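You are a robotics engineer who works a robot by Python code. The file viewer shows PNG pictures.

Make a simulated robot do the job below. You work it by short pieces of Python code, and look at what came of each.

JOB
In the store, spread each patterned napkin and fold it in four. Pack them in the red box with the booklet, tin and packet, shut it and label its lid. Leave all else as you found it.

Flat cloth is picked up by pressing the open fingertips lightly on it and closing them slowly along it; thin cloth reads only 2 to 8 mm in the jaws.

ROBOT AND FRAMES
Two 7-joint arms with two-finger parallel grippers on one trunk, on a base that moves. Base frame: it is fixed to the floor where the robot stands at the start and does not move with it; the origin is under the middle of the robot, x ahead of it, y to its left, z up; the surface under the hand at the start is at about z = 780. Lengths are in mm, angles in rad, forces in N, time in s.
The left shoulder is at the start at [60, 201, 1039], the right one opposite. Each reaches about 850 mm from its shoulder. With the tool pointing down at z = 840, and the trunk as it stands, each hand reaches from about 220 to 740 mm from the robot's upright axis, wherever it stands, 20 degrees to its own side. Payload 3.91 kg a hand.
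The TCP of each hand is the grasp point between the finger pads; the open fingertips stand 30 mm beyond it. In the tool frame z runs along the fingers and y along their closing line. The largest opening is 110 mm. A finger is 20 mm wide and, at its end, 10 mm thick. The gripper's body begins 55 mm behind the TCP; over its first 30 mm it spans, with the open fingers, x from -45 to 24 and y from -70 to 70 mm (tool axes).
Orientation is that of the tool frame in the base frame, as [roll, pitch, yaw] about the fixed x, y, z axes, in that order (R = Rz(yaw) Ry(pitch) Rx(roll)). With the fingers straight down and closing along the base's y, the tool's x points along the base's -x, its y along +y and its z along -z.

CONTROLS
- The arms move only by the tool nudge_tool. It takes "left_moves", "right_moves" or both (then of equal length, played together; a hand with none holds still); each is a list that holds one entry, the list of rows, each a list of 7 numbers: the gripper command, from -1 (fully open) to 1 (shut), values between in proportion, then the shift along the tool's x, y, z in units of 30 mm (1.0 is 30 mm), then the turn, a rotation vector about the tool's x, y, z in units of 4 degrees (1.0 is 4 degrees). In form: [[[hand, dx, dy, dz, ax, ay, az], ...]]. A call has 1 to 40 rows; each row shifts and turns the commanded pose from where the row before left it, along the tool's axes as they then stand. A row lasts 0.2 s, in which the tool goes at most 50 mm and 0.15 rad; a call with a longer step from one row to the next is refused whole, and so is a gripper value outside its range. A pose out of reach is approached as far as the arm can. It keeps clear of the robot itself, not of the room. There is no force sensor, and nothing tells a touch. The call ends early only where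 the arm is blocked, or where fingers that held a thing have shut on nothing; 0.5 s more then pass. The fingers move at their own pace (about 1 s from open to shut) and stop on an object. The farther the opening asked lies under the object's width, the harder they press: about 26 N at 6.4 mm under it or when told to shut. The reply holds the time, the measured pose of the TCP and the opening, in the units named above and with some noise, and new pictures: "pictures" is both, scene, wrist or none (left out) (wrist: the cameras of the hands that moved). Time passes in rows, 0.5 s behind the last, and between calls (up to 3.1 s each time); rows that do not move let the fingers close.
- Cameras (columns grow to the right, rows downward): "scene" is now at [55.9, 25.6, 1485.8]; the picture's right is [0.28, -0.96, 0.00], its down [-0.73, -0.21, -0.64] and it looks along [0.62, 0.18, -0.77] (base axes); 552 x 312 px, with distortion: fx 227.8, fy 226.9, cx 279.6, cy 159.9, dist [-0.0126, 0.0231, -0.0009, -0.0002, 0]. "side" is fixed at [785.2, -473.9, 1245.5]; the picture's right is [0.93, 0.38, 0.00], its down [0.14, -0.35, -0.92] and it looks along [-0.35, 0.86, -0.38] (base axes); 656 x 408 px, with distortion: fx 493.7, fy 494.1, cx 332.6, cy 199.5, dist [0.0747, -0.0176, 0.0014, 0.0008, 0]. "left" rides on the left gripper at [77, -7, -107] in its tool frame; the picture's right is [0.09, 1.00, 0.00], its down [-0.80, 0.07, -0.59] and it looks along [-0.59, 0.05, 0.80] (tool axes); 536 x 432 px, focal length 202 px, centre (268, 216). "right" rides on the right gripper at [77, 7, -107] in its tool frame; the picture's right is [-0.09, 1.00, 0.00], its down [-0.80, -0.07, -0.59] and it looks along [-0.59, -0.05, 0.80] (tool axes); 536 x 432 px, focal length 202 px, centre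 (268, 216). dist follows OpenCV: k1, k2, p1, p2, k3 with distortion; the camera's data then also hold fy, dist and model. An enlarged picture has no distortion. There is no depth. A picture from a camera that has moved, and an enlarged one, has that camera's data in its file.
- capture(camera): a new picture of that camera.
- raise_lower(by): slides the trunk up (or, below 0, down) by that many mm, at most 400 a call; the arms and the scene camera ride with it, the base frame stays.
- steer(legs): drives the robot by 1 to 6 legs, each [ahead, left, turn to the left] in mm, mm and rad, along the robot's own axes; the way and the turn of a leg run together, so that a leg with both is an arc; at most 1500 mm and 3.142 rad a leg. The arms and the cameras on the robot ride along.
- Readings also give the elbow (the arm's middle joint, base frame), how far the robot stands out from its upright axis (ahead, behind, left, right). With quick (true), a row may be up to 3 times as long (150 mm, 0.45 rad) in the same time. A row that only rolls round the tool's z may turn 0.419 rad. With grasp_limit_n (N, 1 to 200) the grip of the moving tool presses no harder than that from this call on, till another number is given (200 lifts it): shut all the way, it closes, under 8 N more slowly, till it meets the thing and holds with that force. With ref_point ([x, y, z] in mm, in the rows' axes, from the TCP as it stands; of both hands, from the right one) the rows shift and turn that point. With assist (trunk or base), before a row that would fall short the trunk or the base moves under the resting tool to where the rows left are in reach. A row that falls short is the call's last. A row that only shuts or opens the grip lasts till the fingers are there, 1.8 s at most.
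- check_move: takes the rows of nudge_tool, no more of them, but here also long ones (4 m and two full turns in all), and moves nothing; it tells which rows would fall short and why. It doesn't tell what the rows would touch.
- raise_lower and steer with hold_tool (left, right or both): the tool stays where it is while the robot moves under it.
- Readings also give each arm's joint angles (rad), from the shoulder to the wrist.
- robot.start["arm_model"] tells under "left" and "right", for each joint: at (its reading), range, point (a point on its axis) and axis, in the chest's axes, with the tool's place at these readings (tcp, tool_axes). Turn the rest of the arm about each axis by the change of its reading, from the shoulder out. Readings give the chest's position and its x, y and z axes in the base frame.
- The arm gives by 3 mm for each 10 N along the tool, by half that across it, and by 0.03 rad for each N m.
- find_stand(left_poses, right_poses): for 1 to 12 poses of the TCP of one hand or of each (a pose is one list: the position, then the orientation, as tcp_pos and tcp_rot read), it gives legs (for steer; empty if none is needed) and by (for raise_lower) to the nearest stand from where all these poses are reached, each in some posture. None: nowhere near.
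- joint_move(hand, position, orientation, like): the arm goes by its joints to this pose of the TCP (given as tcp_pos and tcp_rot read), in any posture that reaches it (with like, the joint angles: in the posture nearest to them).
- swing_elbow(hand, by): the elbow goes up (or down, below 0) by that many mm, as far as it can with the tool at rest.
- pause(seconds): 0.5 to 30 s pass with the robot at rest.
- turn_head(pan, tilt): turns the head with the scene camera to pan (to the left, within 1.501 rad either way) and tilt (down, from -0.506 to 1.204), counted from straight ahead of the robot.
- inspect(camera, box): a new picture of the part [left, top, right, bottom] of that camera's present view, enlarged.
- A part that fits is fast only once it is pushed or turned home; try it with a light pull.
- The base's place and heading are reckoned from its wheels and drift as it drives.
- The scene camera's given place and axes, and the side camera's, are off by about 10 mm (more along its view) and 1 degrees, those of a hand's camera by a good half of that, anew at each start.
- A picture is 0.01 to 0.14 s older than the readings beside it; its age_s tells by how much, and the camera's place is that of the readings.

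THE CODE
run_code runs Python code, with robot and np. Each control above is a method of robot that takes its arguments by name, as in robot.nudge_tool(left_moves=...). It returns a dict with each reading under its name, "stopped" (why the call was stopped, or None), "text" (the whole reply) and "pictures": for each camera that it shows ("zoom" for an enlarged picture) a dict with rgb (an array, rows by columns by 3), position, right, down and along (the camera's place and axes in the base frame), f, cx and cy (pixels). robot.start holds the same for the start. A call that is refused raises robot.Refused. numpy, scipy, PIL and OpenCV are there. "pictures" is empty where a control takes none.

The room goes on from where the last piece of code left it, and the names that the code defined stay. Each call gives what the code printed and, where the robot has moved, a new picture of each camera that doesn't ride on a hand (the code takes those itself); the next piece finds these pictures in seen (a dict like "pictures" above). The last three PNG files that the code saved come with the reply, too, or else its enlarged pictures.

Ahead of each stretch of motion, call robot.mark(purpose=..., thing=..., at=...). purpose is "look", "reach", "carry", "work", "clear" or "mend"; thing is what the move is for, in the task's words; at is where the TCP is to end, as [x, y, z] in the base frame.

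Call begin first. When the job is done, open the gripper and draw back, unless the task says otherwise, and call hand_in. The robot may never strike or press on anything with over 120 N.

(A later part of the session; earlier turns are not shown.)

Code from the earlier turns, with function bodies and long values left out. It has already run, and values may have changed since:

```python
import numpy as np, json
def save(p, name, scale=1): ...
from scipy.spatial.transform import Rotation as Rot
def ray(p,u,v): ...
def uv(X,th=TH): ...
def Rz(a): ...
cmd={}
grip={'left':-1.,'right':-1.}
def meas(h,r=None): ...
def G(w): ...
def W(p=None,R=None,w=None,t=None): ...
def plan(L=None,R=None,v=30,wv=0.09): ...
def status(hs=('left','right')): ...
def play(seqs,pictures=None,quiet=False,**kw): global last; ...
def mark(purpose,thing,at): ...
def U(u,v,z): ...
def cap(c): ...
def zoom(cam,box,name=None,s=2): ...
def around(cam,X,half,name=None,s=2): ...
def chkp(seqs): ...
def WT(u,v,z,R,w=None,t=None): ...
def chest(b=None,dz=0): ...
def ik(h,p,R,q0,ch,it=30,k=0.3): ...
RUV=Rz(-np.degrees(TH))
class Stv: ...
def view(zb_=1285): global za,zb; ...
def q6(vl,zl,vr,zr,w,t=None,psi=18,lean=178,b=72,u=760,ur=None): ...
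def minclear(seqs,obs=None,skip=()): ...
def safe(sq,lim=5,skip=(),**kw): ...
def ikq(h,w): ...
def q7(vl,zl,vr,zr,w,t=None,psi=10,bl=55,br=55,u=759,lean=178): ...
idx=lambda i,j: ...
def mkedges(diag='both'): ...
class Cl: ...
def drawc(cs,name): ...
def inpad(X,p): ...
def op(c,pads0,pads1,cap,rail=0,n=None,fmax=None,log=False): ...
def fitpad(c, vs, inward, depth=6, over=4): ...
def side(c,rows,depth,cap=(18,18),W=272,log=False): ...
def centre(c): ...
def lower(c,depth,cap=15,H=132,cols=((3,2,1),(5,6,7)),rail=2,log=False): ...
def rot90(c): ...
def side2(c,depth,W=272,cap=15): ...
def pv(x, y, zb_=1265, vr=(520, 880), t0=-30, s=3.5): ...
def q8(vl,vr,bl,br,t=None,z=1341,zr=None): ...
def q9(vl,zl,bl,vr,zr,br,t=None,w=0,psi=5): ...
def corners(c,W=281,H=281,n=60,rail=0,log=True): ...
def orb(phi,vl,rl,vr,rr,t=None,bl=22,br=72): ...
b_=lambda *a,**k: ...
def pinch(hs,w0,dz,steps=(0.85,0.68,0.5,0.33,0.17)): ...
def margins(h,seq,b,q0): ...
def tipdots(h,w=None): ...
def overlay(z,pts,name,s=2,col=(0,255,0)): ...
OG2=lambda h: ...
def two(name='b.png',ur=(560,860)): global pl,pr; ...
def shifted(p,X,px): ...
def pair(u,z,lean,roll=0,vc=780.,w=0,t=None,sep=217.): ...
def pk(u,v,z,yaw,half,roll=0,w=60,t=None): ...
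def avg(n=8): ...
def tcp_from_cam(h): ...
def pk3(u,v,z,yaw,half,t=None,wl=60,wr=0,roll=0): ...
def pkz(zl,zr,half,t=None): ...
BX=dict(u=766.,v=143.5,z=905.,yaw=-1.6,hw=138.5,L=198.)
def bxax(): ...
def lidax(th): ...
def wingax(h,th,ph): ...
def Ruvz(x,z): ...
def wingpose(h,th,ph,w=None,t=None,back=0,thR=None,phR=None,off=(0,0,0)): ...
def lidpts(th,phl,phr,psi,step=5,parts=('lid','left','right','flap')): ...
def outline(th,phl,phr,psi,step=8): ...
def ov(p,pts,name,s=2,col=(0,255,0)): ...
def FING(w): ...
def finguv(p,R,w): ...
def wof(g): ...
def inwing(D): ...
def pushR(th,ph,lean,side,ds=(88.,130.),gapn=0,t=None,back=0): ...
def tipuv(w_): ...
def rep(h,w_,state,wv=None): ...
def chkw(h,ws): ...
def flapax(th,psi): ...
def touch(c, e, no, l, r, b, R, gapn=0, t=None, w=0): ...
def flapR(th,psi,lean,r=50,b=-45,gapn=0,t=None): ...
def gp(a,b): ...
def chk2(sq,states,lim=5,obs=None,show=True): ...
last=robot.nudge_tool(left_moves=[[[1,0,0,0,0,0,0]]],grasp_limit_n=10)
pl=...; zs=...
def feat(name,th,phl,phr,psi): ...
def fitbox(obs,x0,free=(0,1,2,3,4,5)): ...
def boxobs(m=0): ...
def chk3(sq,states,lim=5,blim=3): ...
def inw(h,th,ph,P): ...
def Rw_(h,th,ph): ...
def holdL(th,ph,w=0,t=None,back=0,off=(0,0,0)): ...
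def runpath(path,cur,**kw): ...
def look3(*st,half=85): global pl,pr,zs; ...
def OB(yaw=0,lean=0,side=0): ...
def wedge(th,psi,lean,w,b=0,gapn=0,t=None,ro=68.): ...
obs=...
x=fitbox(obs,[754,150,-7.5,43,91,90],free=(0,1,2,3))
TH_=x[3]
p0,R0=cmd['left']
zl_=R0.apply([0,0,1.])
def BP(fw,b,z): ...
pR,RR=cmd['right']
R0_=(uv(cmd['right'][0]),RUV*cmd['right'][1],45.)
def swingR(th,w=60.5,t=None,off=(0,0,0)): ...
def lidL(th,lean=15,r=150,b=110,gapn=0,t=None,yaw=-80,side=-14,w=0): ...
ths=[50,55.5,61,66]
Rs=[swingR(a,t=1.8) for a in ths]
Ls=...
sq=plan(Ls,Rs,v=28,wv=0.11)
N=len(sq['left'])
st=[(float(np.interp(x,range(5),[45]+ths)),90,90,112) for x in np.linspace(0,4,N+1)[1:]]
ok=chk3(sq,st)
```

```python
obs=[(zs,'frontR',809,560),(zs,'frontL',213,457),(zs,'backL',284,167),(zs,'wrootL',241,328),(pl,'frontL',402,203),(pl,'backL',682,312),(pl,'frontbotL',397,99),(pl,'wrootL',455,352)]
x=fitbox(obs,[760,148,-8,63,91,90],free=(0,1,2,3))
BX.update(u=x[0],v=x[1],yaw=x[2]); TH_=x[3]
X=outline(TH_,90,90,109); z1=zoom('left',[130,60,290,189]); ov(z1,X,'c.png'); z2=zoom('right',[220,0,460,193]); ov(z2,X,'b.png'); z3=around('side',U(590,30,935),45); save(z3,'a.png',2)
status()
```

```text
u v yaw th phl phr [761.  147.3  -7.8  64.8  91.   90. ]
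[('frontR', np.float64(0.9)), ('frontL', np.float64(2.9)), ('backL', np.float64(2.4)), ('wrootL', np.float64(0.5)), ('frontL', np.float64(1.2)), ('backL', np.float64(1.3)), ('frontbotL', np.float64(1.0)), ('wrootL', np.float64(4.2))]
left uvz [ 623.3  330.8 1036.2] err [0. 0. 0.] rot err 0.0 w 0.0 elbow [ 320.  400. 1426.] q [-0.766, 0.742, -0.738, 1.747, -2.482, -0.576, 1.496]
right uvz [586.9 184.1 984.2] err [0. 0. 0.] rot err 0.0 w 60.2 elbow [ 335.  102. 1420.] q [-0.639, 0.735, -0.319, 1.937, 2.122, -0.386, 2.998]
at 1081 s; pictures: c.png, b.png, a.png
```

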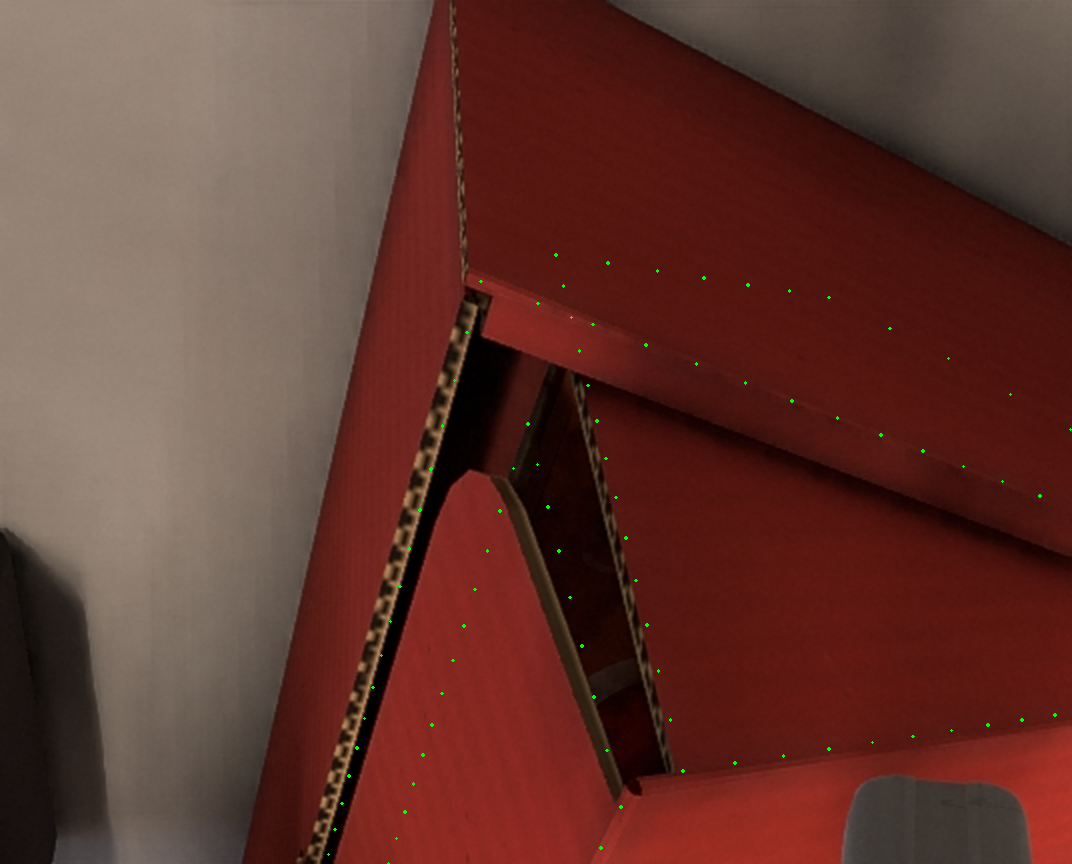

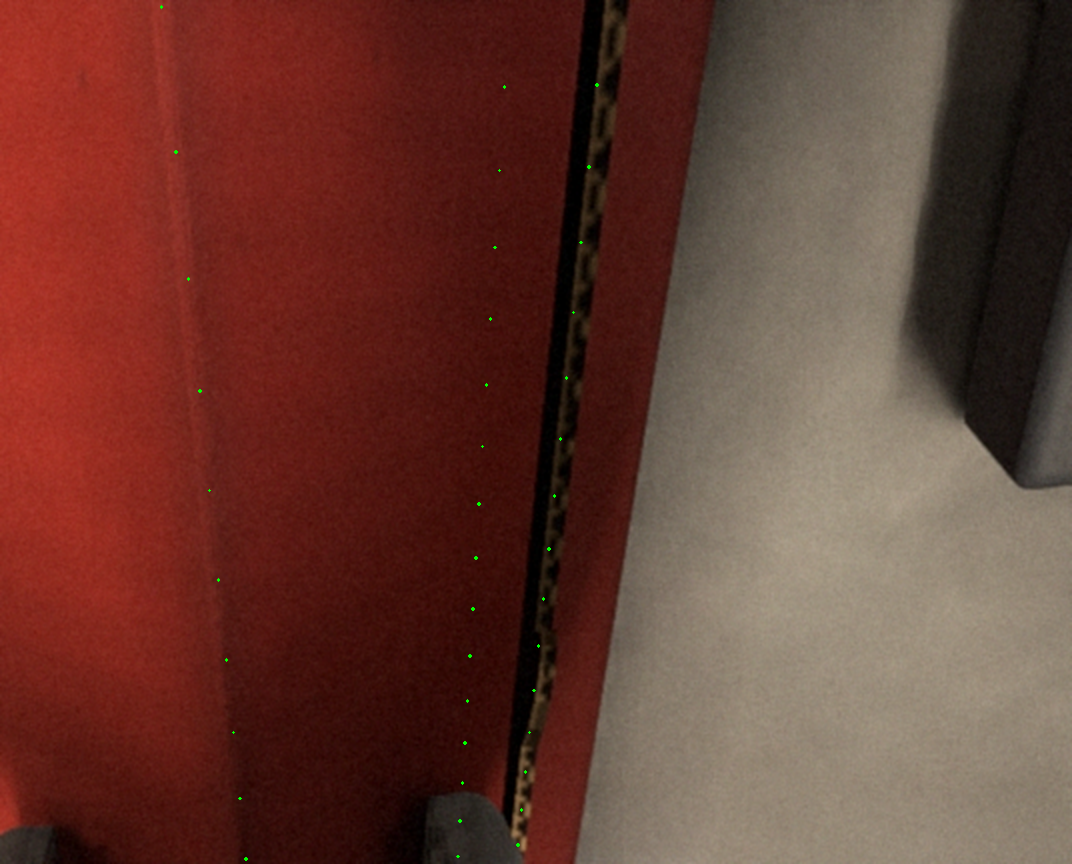

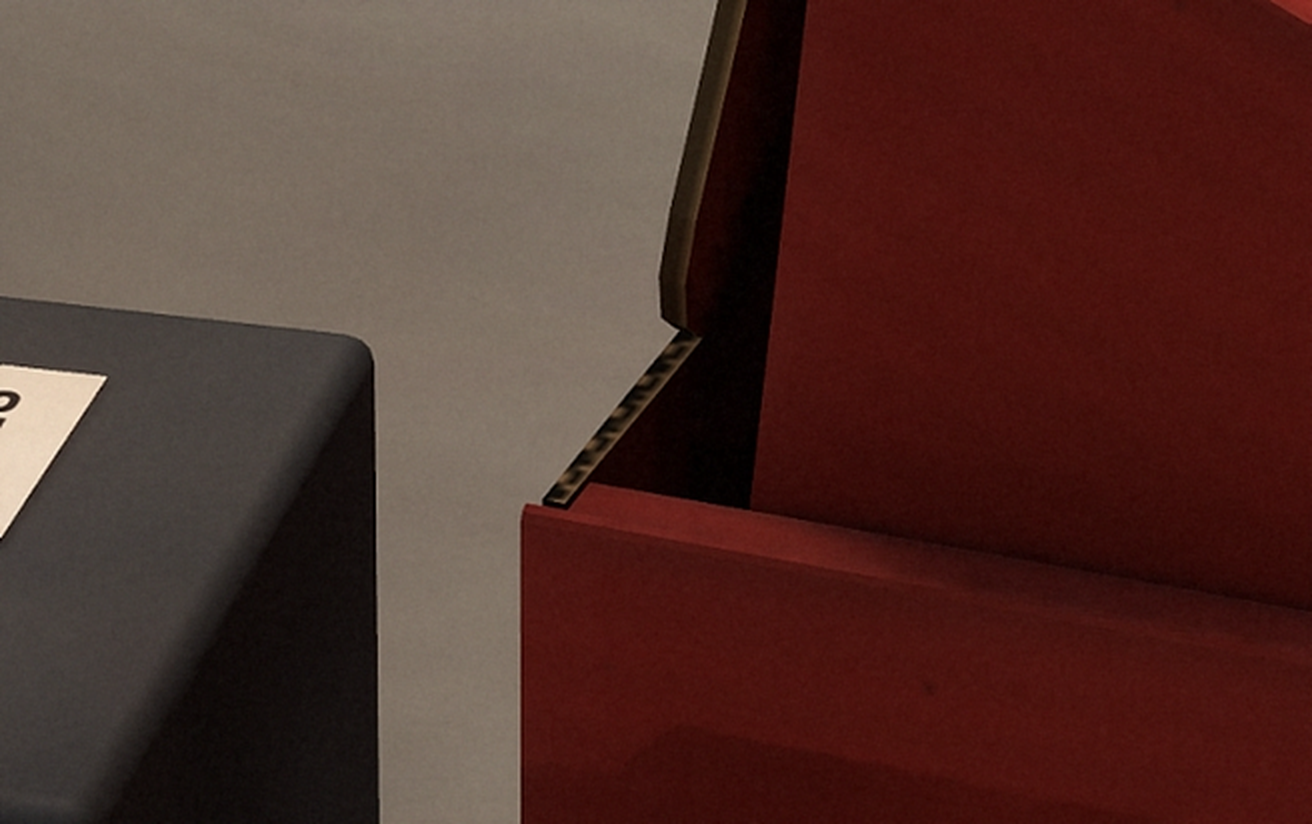

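```python
def ray2d(p,x,y):
    o_,d_=ray(p,(x+.5)/2-.5,(y+.5)/2-.5); o_=uv(o_); d_=uv(np.array(d_)*1000)/1000; o,f,l,up=bxax()
    return np.array([(o_-o)@f,(o_-o)@up]),np.array([d_@f,d_@up])
def cross2(a,b):
    t=np.linalg.solve(np.array([a[1],-b[1]]).T,b[0]-a[0]); return (a[0]+t[0]*a[1]).round(1)
def at_h(a,hh): return (a[0]+a[1]*(hh-a[0][1])/a[1][1]).round(1)
for nm,pts in dict(tipR=(z2,[(585,2),(545,400),(505,780)]),wallinR=(z2,[(604,2),(563,400)]),walloutR=(z2,[(629,2),(582,400)]),creaseR=(z2,[(162,2),(198,400),(240,800)]),tipL=(z1,[(437,512),(385,690),(337,855)]),wallinL=(z1,[(478,305),(420,510),(324,855)]),walloutL=(z1,[(463,305),(405,510),(308,855)])).items():
    rs=[ray2d(pts[0],*q) for q in pts[1]]; print(nm,'cam',rs[0][0].round(1),[(at_h(r,2)[0],at_h(r,12)[0]) for r in rs])
print('wall in',cross2(ray2d(z2,563,400),ray2d(z1,420,510)),'tip',cross2(ray2d(z2,545,400),ray2d(z1,385,690)))
o,f,l,up=bxax(); F=finguv(*meas('right'),60.2); 
for nm,k in (('far',slice(0,len(F)//2)),('near',slice(len(F)//2,None))):
    Y=F[k][FING(60)[k][:,2]>29]; print(nm,'fw',((Y-o)@f).min().round(1),((Y-o)@f).max().round(1),'h',((Y-o)@up).min().round(1),((Y-o)@up).max().round(1),'b',((Y-o)@l).mean().round())
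print('tool z',RUV.apply(meas('right')[1].apply([0,0,1.]))@np.array([f,l,up]).T,'tool y',RUV.apply(meas('right')[1].apply([0,1,0.]))@np.array([f,l,up]).T)
for ps_ in (98,101,104,107):
    c,e,no,l=flapax(TH_,ps_); P=c+80*e+1.5*no-o; print(ps_,'crease',((c-o)@f).round(1),((c-o)@up).round(1),'tip',(P@f).round(1),(P@up).round(1))
```

```text
tipR cam [227.2 172.1] [(np.float64(197.3), np.float64(199.1)), (np.float64(197.0), np.float64(198.8)), (np.float64(196.2), np.float64(198.0))]
wallinR cam [227.2 172.1] [(np.float64(199.6), np.float64(201.3)), (np.float64(199.7), np.float64(201.3))]
walloutR cam [227.2 172.1] [(np.float64(202.6), np.float64(204.1)), (np.float64(202.5), np.float64(203.9))]
creaseR cam [227.2 172.1] [(np.float64(136.6), np.float64(142.0)), (np.float64(136.0), np.float64(141.3)), (np.float64(136.5), np.float64(141.8))]
tipL cam [231.6 207.6] [(np.float64(197.1), np.float64(198.8)), (np.float64(197.6), np.float64(199.2)), (np.float64(198.0), np.float64(199.7))]
wallinL cam [231.6 207.6] [(np.float64(199.3), np.float64(200.9)), (np.float64(199.7), np.float64(201.3)), (np.float64(200.5), np.float64(202.0))]
walloutL cam [231.6 207.6] [(np.float64(201.2), np.float64(202.7)), (np.float64(201.9), np.float64(203.4)), (np.float64(203.5), np.float64(204.9))]
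wall in [200.5   7.1] tip [205.5  50. ]
far fw 128.2 137.4 h 67.0 71.6 b 12.0
near fw 190.9 200.2 h 36.0 40.6 b 13.0
tool z [-0.4 -0.  -0.9] tool y [ 0.9  0.  -0.4]
98 crease 180.6 84.8 tip 205.6 8.8
101 crease 180.6 84.8 tip 201.6 7.6
104 crease 180.6 84.8 tip 197.5 6.6
107 crease 180.6 84.8 tip 193.4 5.8
at 1081 s; pictures: none, as the robot has not moved
```

```python
o,f,l,up=bxax(); pR,RR=meas('right'); Ru=RUV*RR; tipc=uv(pR+RR.apply([0,0,30.])); yv=Ru.apply([0,1,0.]); yv*=np.sign(yv@f)
Cfar=tipc-30.1*yv; Cnear=tipc+30.1*yv; TH0=64.8; PS0=103.5
def wedge2(th,psi,twist=0,t=None,dw=0):
    c0,e0,n0,_=flapax(TH0,PS0); M1=Rot.from_rotvec(-l*np.radians(th-TH0)); M2=Rot.from_rotvec(-l*np.radians(psi-PS0))
    A=o+M1.apply(Cfar-o); B=o+M1.apply(c0+M2.apply(Cnear-c0)-o); y=(B-A)/np.linalg.norm(B-A)
    Mr=Rot.from_rotvec(np.cross(yv,y)/max(1e-9,np.linalg.norm(np.cross(yv,y)))*np.arccos(np.clip(yv@y,-1,1)))
    R=RUV.inv()*Mr*Ru*Rz(twist); return WT(*((A+B)/2),R,float(np.linalg.norm(B-A))+dw,t)
q=np.array(last['right_joint angles']); ch=chest()
for th,ps_,tw in ((64.8,103.5,0),(64.8,103.5,-8),(65,112,0),(65,112,-8),(65,112,-15),(71,112,0),(71,112,-8),(71,112,-15)):
    w_=wedge2(th,ps_,tw); qq,e,pts=ik('right',w_['p'],w_['R'],q,ch,it=40,k=0); z_=RUV.apply(w_['R'].apply([0,0,1.]))
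    print(th,ps_,tw,'w',round(w_['w'],1),'lean',np.degrees(np.arctan2(-z_@f,-z_[2])).round(1),qq.round(2),pts[1].round(),'box',boxobs().query(finguv(w_['p'],w_['R'],w_['w']))[0].min().round(1))
print(last["right joints allow a turn about the tool's z of"])
```

```text
64.8 103.5 0 w 60.2 lean 26.3 [-0.6  0.7 -0.3  1.9  2.1 -0.4  3. ] [ 337.  101. 1418.] box 34.1
64.8 103.5 -8 w 60.2 lean 26.3 [-0.6  0.7 -0.3  1.9  2.1 -0.4  2.9] [ 339.   96. 1418.] box 33.8
65 112 0 w 54.8 lean 30.6 [-0.8  0.8 -0.5  2.   2.  -0.3  3.2] [ 325.  136. 1419.] box 31.7
65 112 -8 w 54.8 lean 30.6 [-0.8  0.8 -0.5  2.   1.9 -0.3  3.1] [ 327.  130. 1419.] box 31.3
65 112 -15 w 54.8 lean 30.6 [-0.7  0.8 -0.4  2.   1.9 -0.3  3. ] [ 330.  125. 1419.] box 31.1
71 112 0 w 54.8 lean 36.6 [-1.2  1.2 -1.1  2.   1.9  0.3  3.7] [ 260.  308. 1343.] box 11.2
71 112 -8 w 54.8 lean 36.6 [-1.2  1.2 -1.1  2.   1.9  0.3  3.5] [ 259.  310. 1341.] box 10.8
71 112 -15 w 54.8 lean 36.6 [-0.9  0.9 -0.6  2.   1.2 -0.2  3.8] [ 323.  176. 1407.] box 10.6
[0.524, -6.109]
at 1081 s; pictures: none, as the robot has not moved
```

```python
grip['right']=G(60.2); grip['left']=1.0
Rs=[wedge2(64.9,109,t=1,dw=-3),wedge2(65.3,113,t=2,dw=-1)]
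sq=plan(R=Rs); print([round(wof(s_[2]),1) for s_ in sq['right']])
mark('work','tuck flap of the lid',Rs[-1]['p'])
if 'every row' in chkp(sq):
    play(sq); X=outline(65.3,90,90,110); z1=zoom('left',[130,60,290,189]); ov(z1,X,'c.png'); z2=zoom('right',[220,0,460,193]); ov(z2,X,'b.png'); z3=around('side',U(590,30,935),45); save(z3,'a.png',1)
```

```text
[53.8, 53.5, 53.2]
3 rows: every row is in reach
rows 3 t 1081.4
right uvz [587.4 184.5 981.4] err [-0.5  0.4  0.5] rot err 0.3 w 52.9 elbow [ 309.  171. 1417.] q [-0.906, 0.843, -0.648, 1.988, 2.218, -0.168, 3.03]
at 1082 s; pictures: scene, side, c.png, b.png, a.png
```

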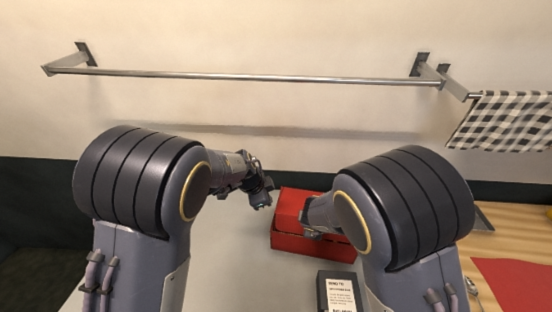

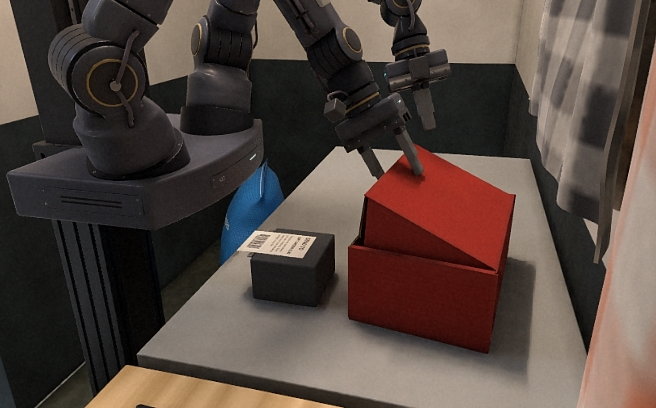

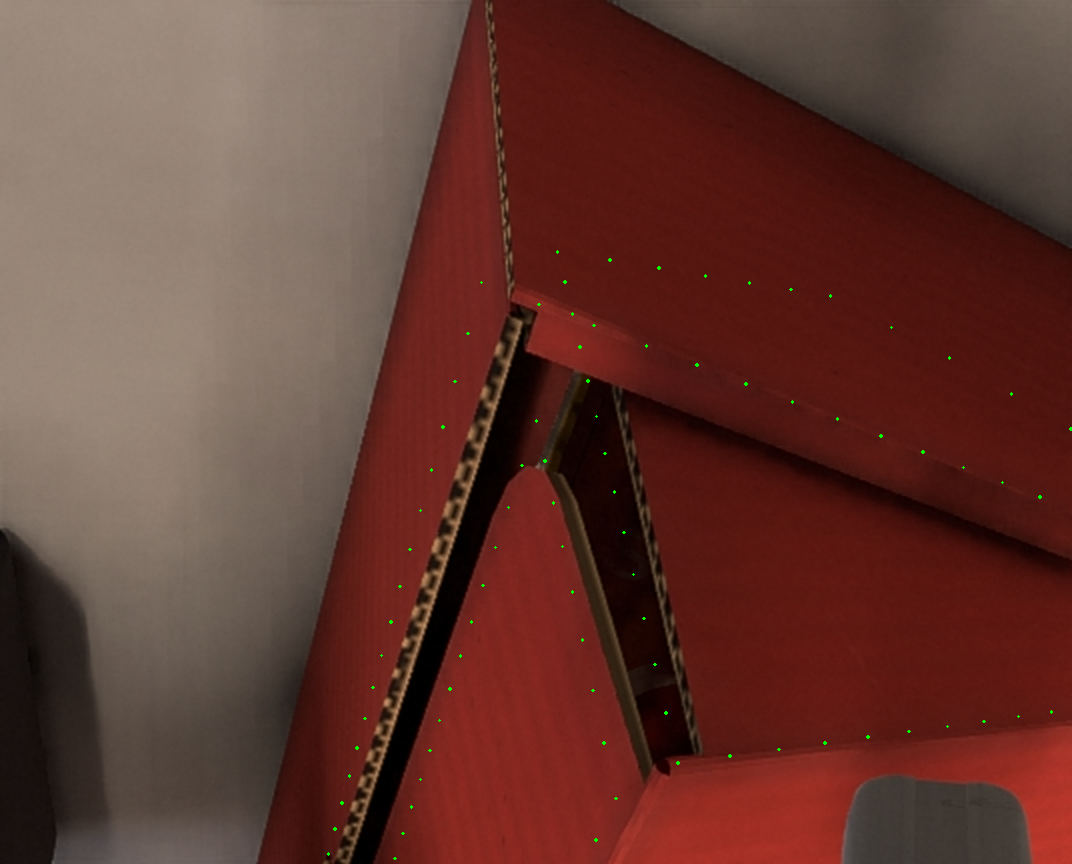

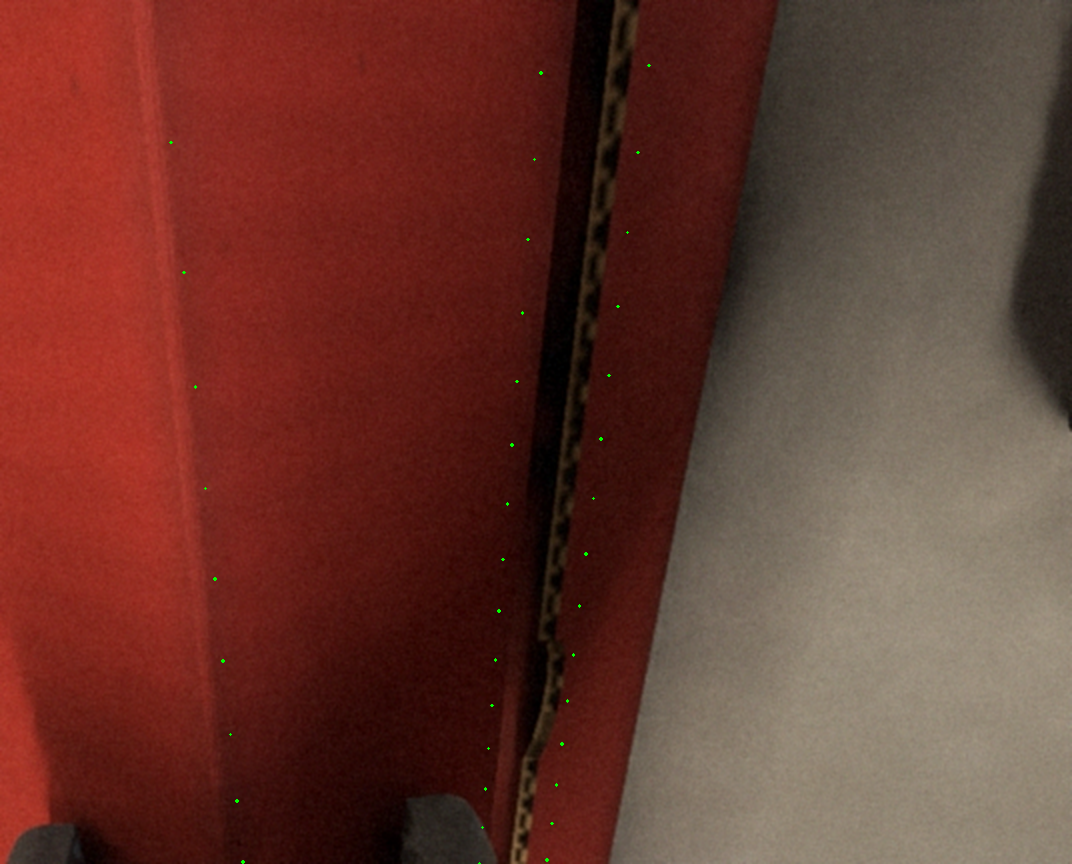

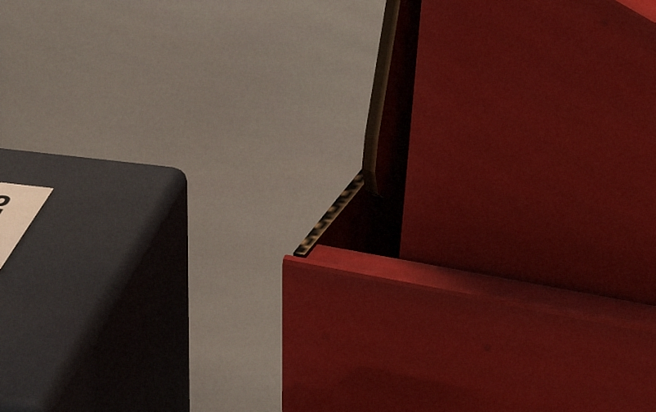

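```python
BX.update(u=BX['u']+3.0)   # box slid back 5 mm; its front lies 2 mm beyond the old model
o,f,l,up=bxax(); pR,RR=cmd['right']; wR=53.2
def dn(df,dz,t=None,w=wR): return W(pR+U(*(df*f+dz*up)),RR,w,t)
Rs=[dn(2.0,-9,2),dn(4,-18,1.5),dn(5.5,-27,1.5)]
Ls=[lidL(66,18,gapn=30,b=140,yaw=-74),lidL(70,16,gapn=18,b=120,yaw=-78),lidL(75,15,gapn=4,b=112,yaw=-80)]
sq=plan(Ls,Rs,v=28,wv=0.11); N=len(sq['left']); st=[(float(np.interp(x,range(4),[65.5,68.7,72,75])),90,90,106) for x in np.linspace(0,3,N+1)[1:]]
ok=chk3(sq,st); mark('work','tuck flap of the lid',Rs[-1]['p'])
if ok:
    play(sq); X=outline(75,90,90,100); pl=cap('left'); ov(pl,X,'c.png'); z2=zoom('right',[220,0,460,193]); ov(z2,X,'b.png',1); z3=around('side',U(650,30,915),90); save(z3,'a.png',1)
```

```text
5 rows: every row is in reach
{('left', 'fing-lid'): (5.9, 4), ('right', 'fing-lid'): (0.7, 3)}
box walls {'left': (47.2, 4), 'right': (4.0, 4)} gap 36.0
rows 5 t 1083.6
left uvz [641.8 283.6 981.1] err [ 0.5 -0.6  0.5] rot err 0.2 w 0.0 elbow [ 363.  361. 1383.] q [-0.712, 0.955, -0.654, 1.578, -2.466, -0.623, 1.419]
right uvz [582.3 184.8 954.9] err [-0.2 -0.   1. ] rot err 0.2 w 52.1 elbow [ 310.  213. 1396.] q [-0.976, 0.972, -0.752, 2.007, 2.302, -0.033, 3.033]
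at 1084 s; pictures: scene, side, c.png, b.png, a.png
```

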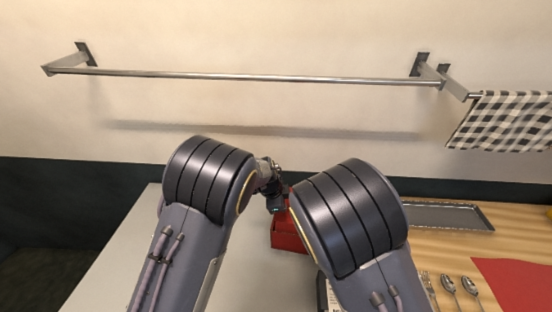

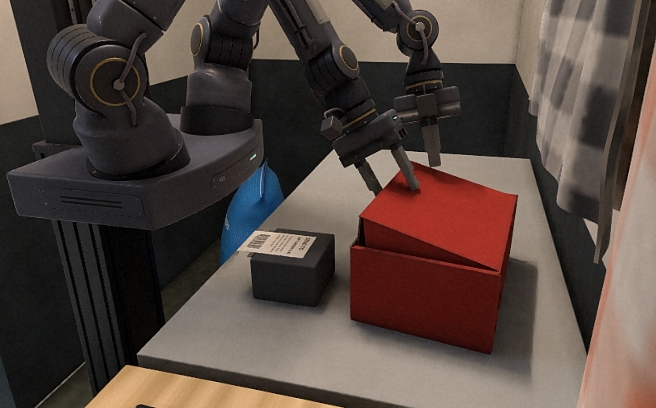

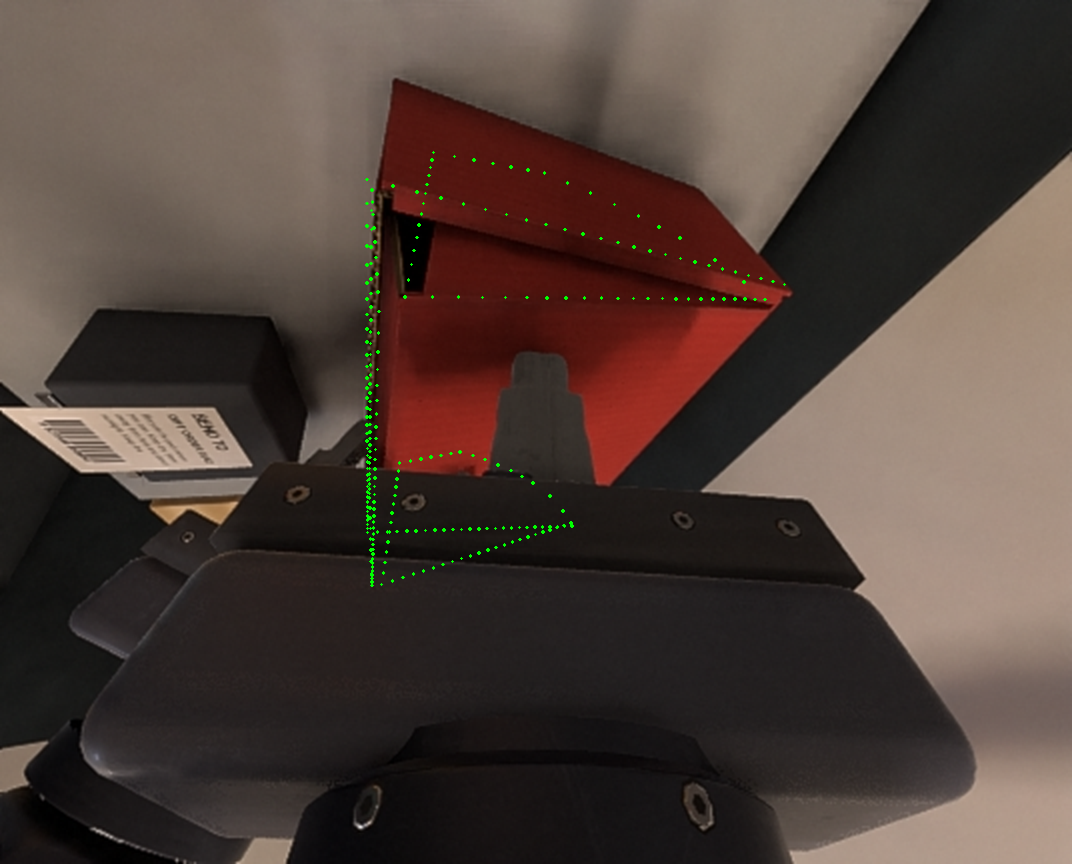

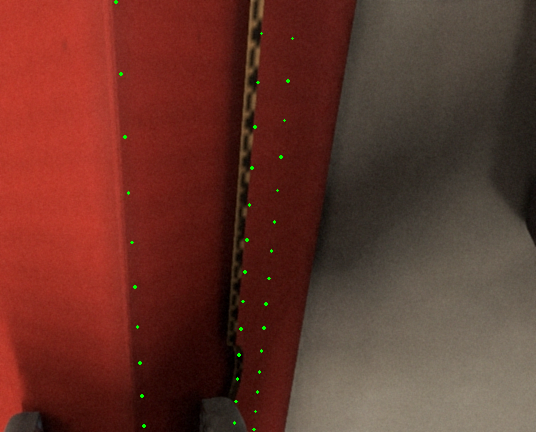

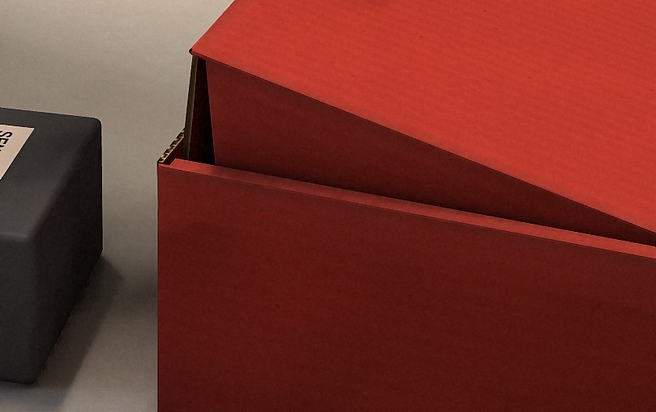

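```python
BX.update(u=BX['u']+3.5)
pR,RR=cmd['right']; zr_=RR.apply([0,0,1.])
Rs=[W(pR,RR,60,t=2),W(pR-25*zr_+U(0,0,8),RR,68),W(pR-55*zr_+U(0,-25,25),RR*Rz(-15),60),WT(540,90,1030,OB(-225,26,4),50),WT(530,40,1040,OB(-200,25,8),45)]
Ls=[lidL(76,15,b=112,t=2),lidL(77,15,b=112),lidL(81,15,b=112),lidL(85.5,15,b=112),lidL(89,15,b=112)]
sq=plan(Ls,Rs,v=26,wv=0.11); N=len(sq['left']); st=[(float(np.interp(x,range(6),[75,76,77,81,85,89])),90,90,98) for x in np.linspace(0,5,N+1)[1:]]
ok=chk3(sq,st,blim=0.5); print(tipuv(Ls[-1])); mark('work','lid of the red box',Ls[-1]['p'])
q=np.array(last['right_joint angles']); w_=Rs[2]; print((Rs[2]['R'].inv()*Rs[3]['R']).as_rotvec().round(2))
if ok:
    play(sq); X=outline(89,90,90,90); pl=cap('left'); ov(pl,X,'c.png'); z3=around('side',U(650,30,915),90); save(z3,'a.png',2)
```

```text
15 rows: every row is in reach
{('left', 'fing-lid'): (0.2, 10), ('right', 'fing-lid'): (1.0, 0)}
box walls {'left': (18.0, 14), 'right': (5.7, 0)} gap 36.0
[643.6 277.3 912.5]
[-0.1 -0.1 -0.5]
rows 15 t 1087.2
left uvz [637.  283.9 941.5] err [ 0.2 -1.4  0.9] rot err 0.2 w 0.0 elbow [ 383.  363. 1367.] q [-0.651, 1.007, -0.586, 1.606, -2.412, -0.525, 1.344]
right uvz [ 516.7   36.3 1066.8] err [-0.2 -1.6 -0.1] rot err 0.2 w 45.1 elbow [ 199.  -42. 1456.] q [-0.25, 0.141, -0.25, 2.194, 2.569, -0.403, 0.922]
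at 1087 s; pictures: scene, side, c.png, a.png
```

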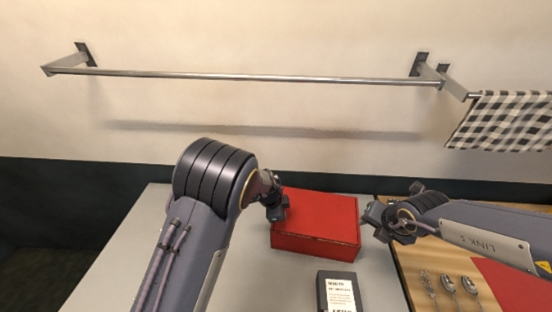

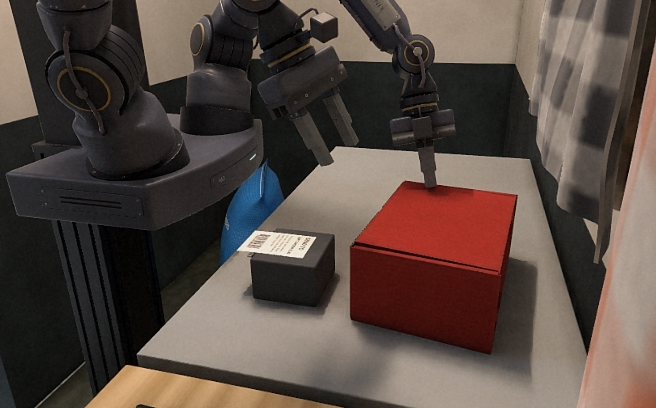

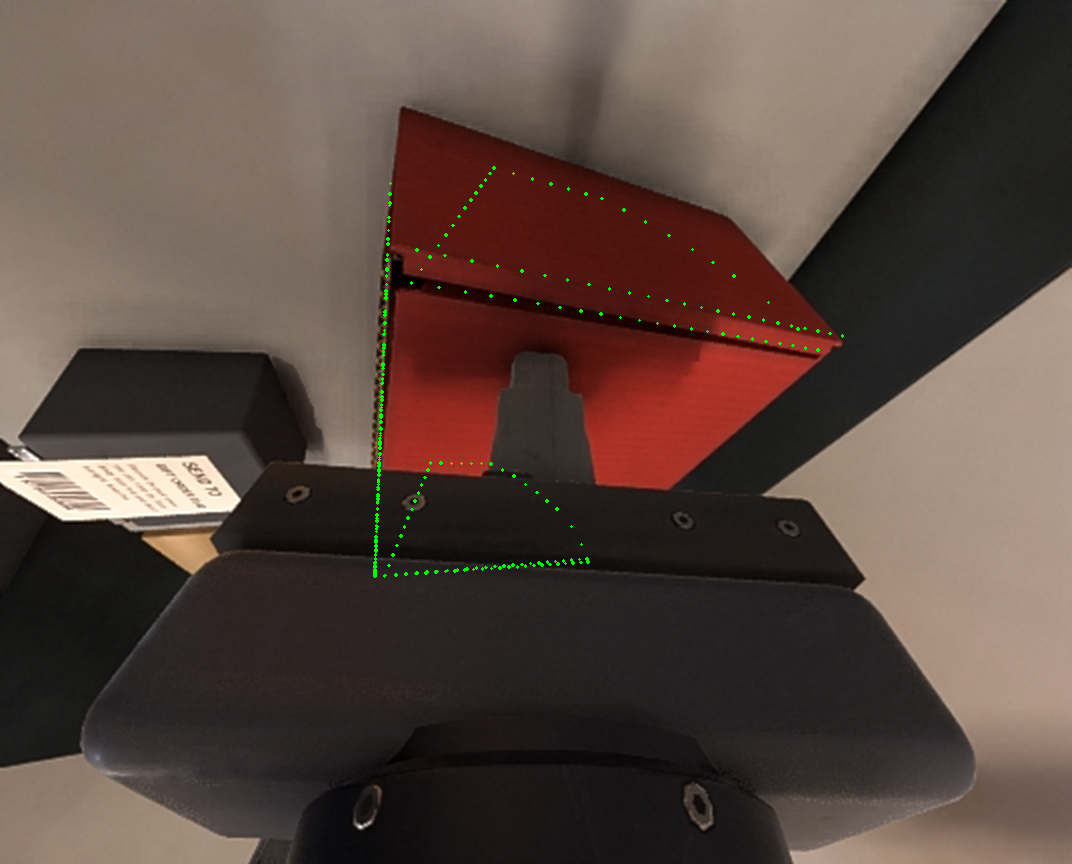

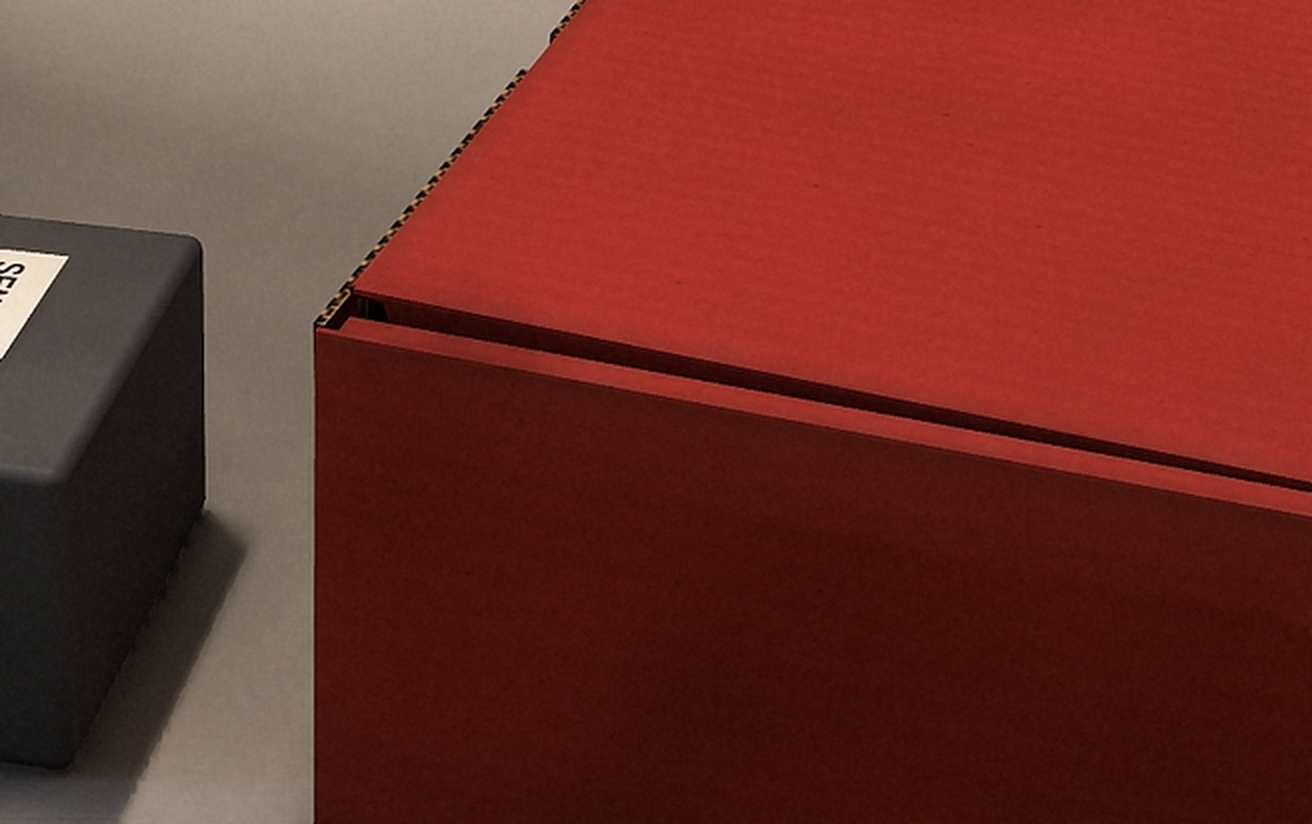

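```python
p0,R0=cmd['left']; mark('work','lid of the red box',p0-[0,0,8])
play(plan(L=[W(p0-np.array([0,0,5.]),R0,0,t=2)]))
e=meas('left')[0][2]-cmd['left'][0][2]
if e<2.5: play(plan(L=[W(p0-np.array([0,0,8.5]),R0,0,t=2)]))
z3=around('side',U(650,30,915),90); save(z3,'a.png',2); z1=zoom('left',[160,80,440,306]); save(z1,'c.png',2)
```

```text
rows 2 t 1087.9
left uvz [636.9 284.  936.4] err [ 0.1 -1.3  0.8] rot err 0.2 w 0.0 elbow [ 385.  363. 1364.] q [-0.642, 1.016, -0.579, 1.607, -2.405, -0.515, 1.333]
rows 2 t 1088.6
left uvz [636.9 284.  933.1] err [ 0.1 -1.3  1. ] rot err 0.2 w 0.0 elbow [ 387.  363. 1362.] q [-0.637, 1.021, -0.574, 1.606, -2.4, -0.508, 1.328]
at 1089 s; pictures: scene, side, a.png, c.png
```

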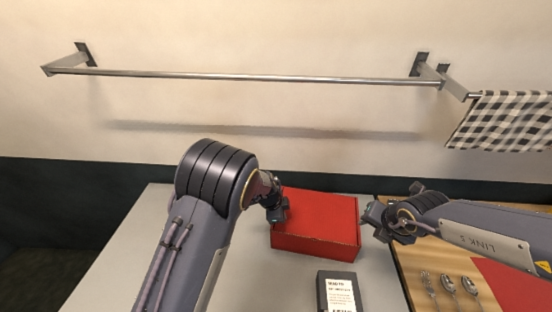

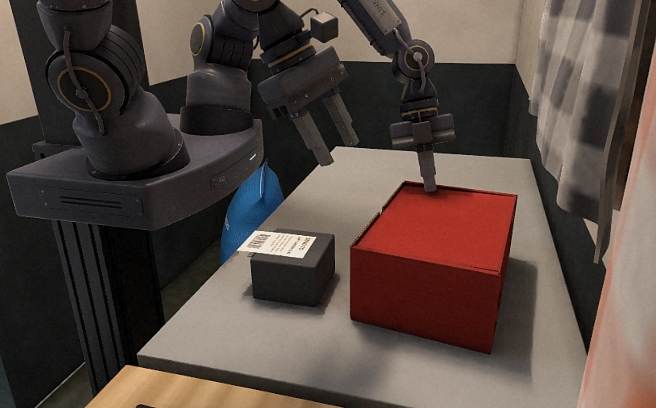

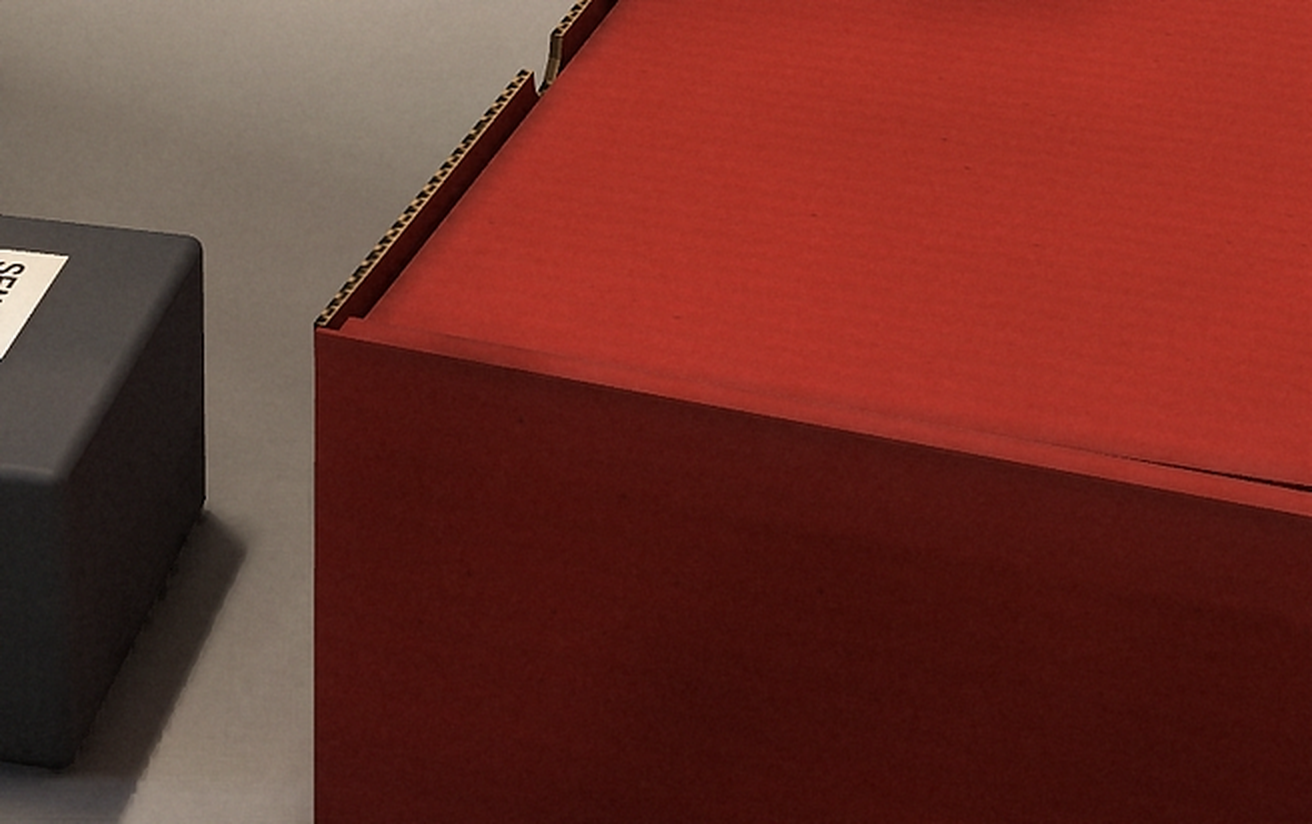

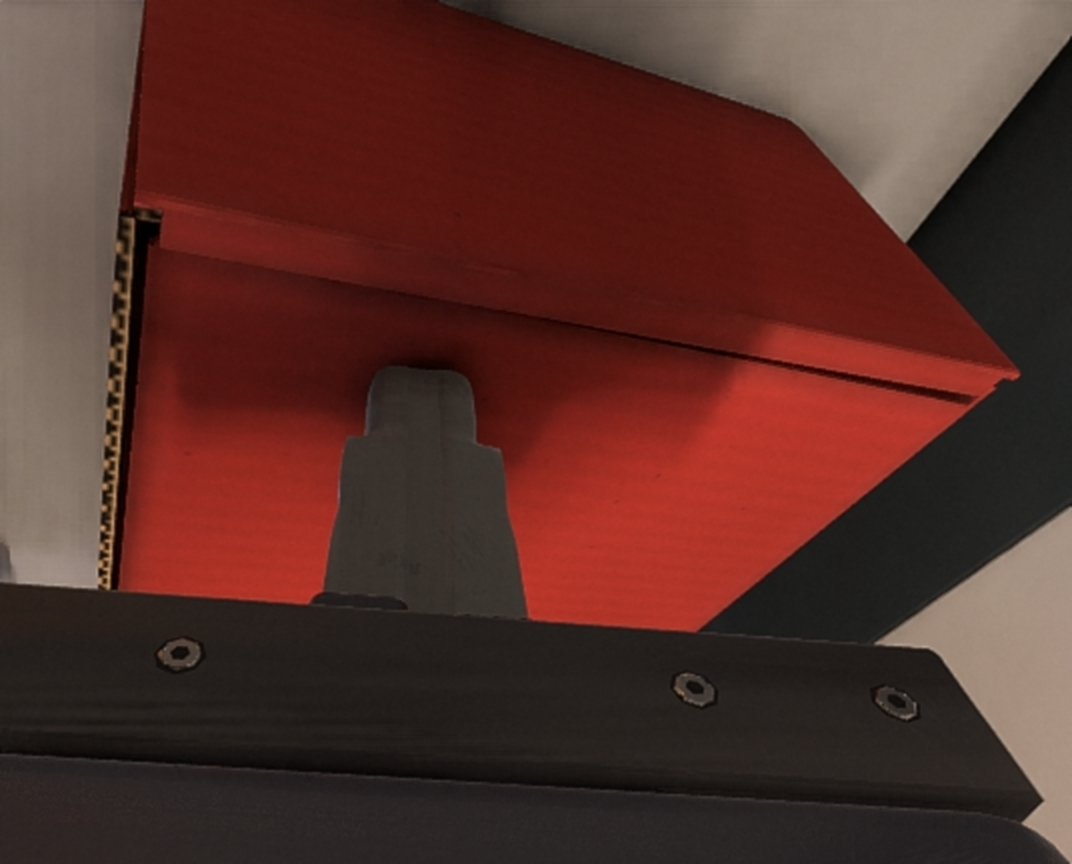

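```python
p0,R0=cmd['left']; w_=W(p0+U(5,25,75),R0,0); mark('clear','lid of the red box',w_['p'])
play(plan(L=[W(p0+U(0,2,20),R0,0,t=2),w_]))
z3=around('side',U(650,30,915),90); save(z3,'a.png',2); pl=cap('left'); save(pl,'c.png',2); z4=around('side',U(420,110,850),45); save(z4,'b.png',2)
```

```text
rows 4 t 1090.5
left uvz [ 641.8  310.  1007.1] err [-0.  -0.2 -0. ] rot err 0.3 w 0.0 elbow [ 353.  378. 1398.] q [-0.707, 0.88, -0.695, 1.595, -2.503, -0.681, 1.401]
at 1091 s; pictures: scene, side, a.png, c.png, b.png
```

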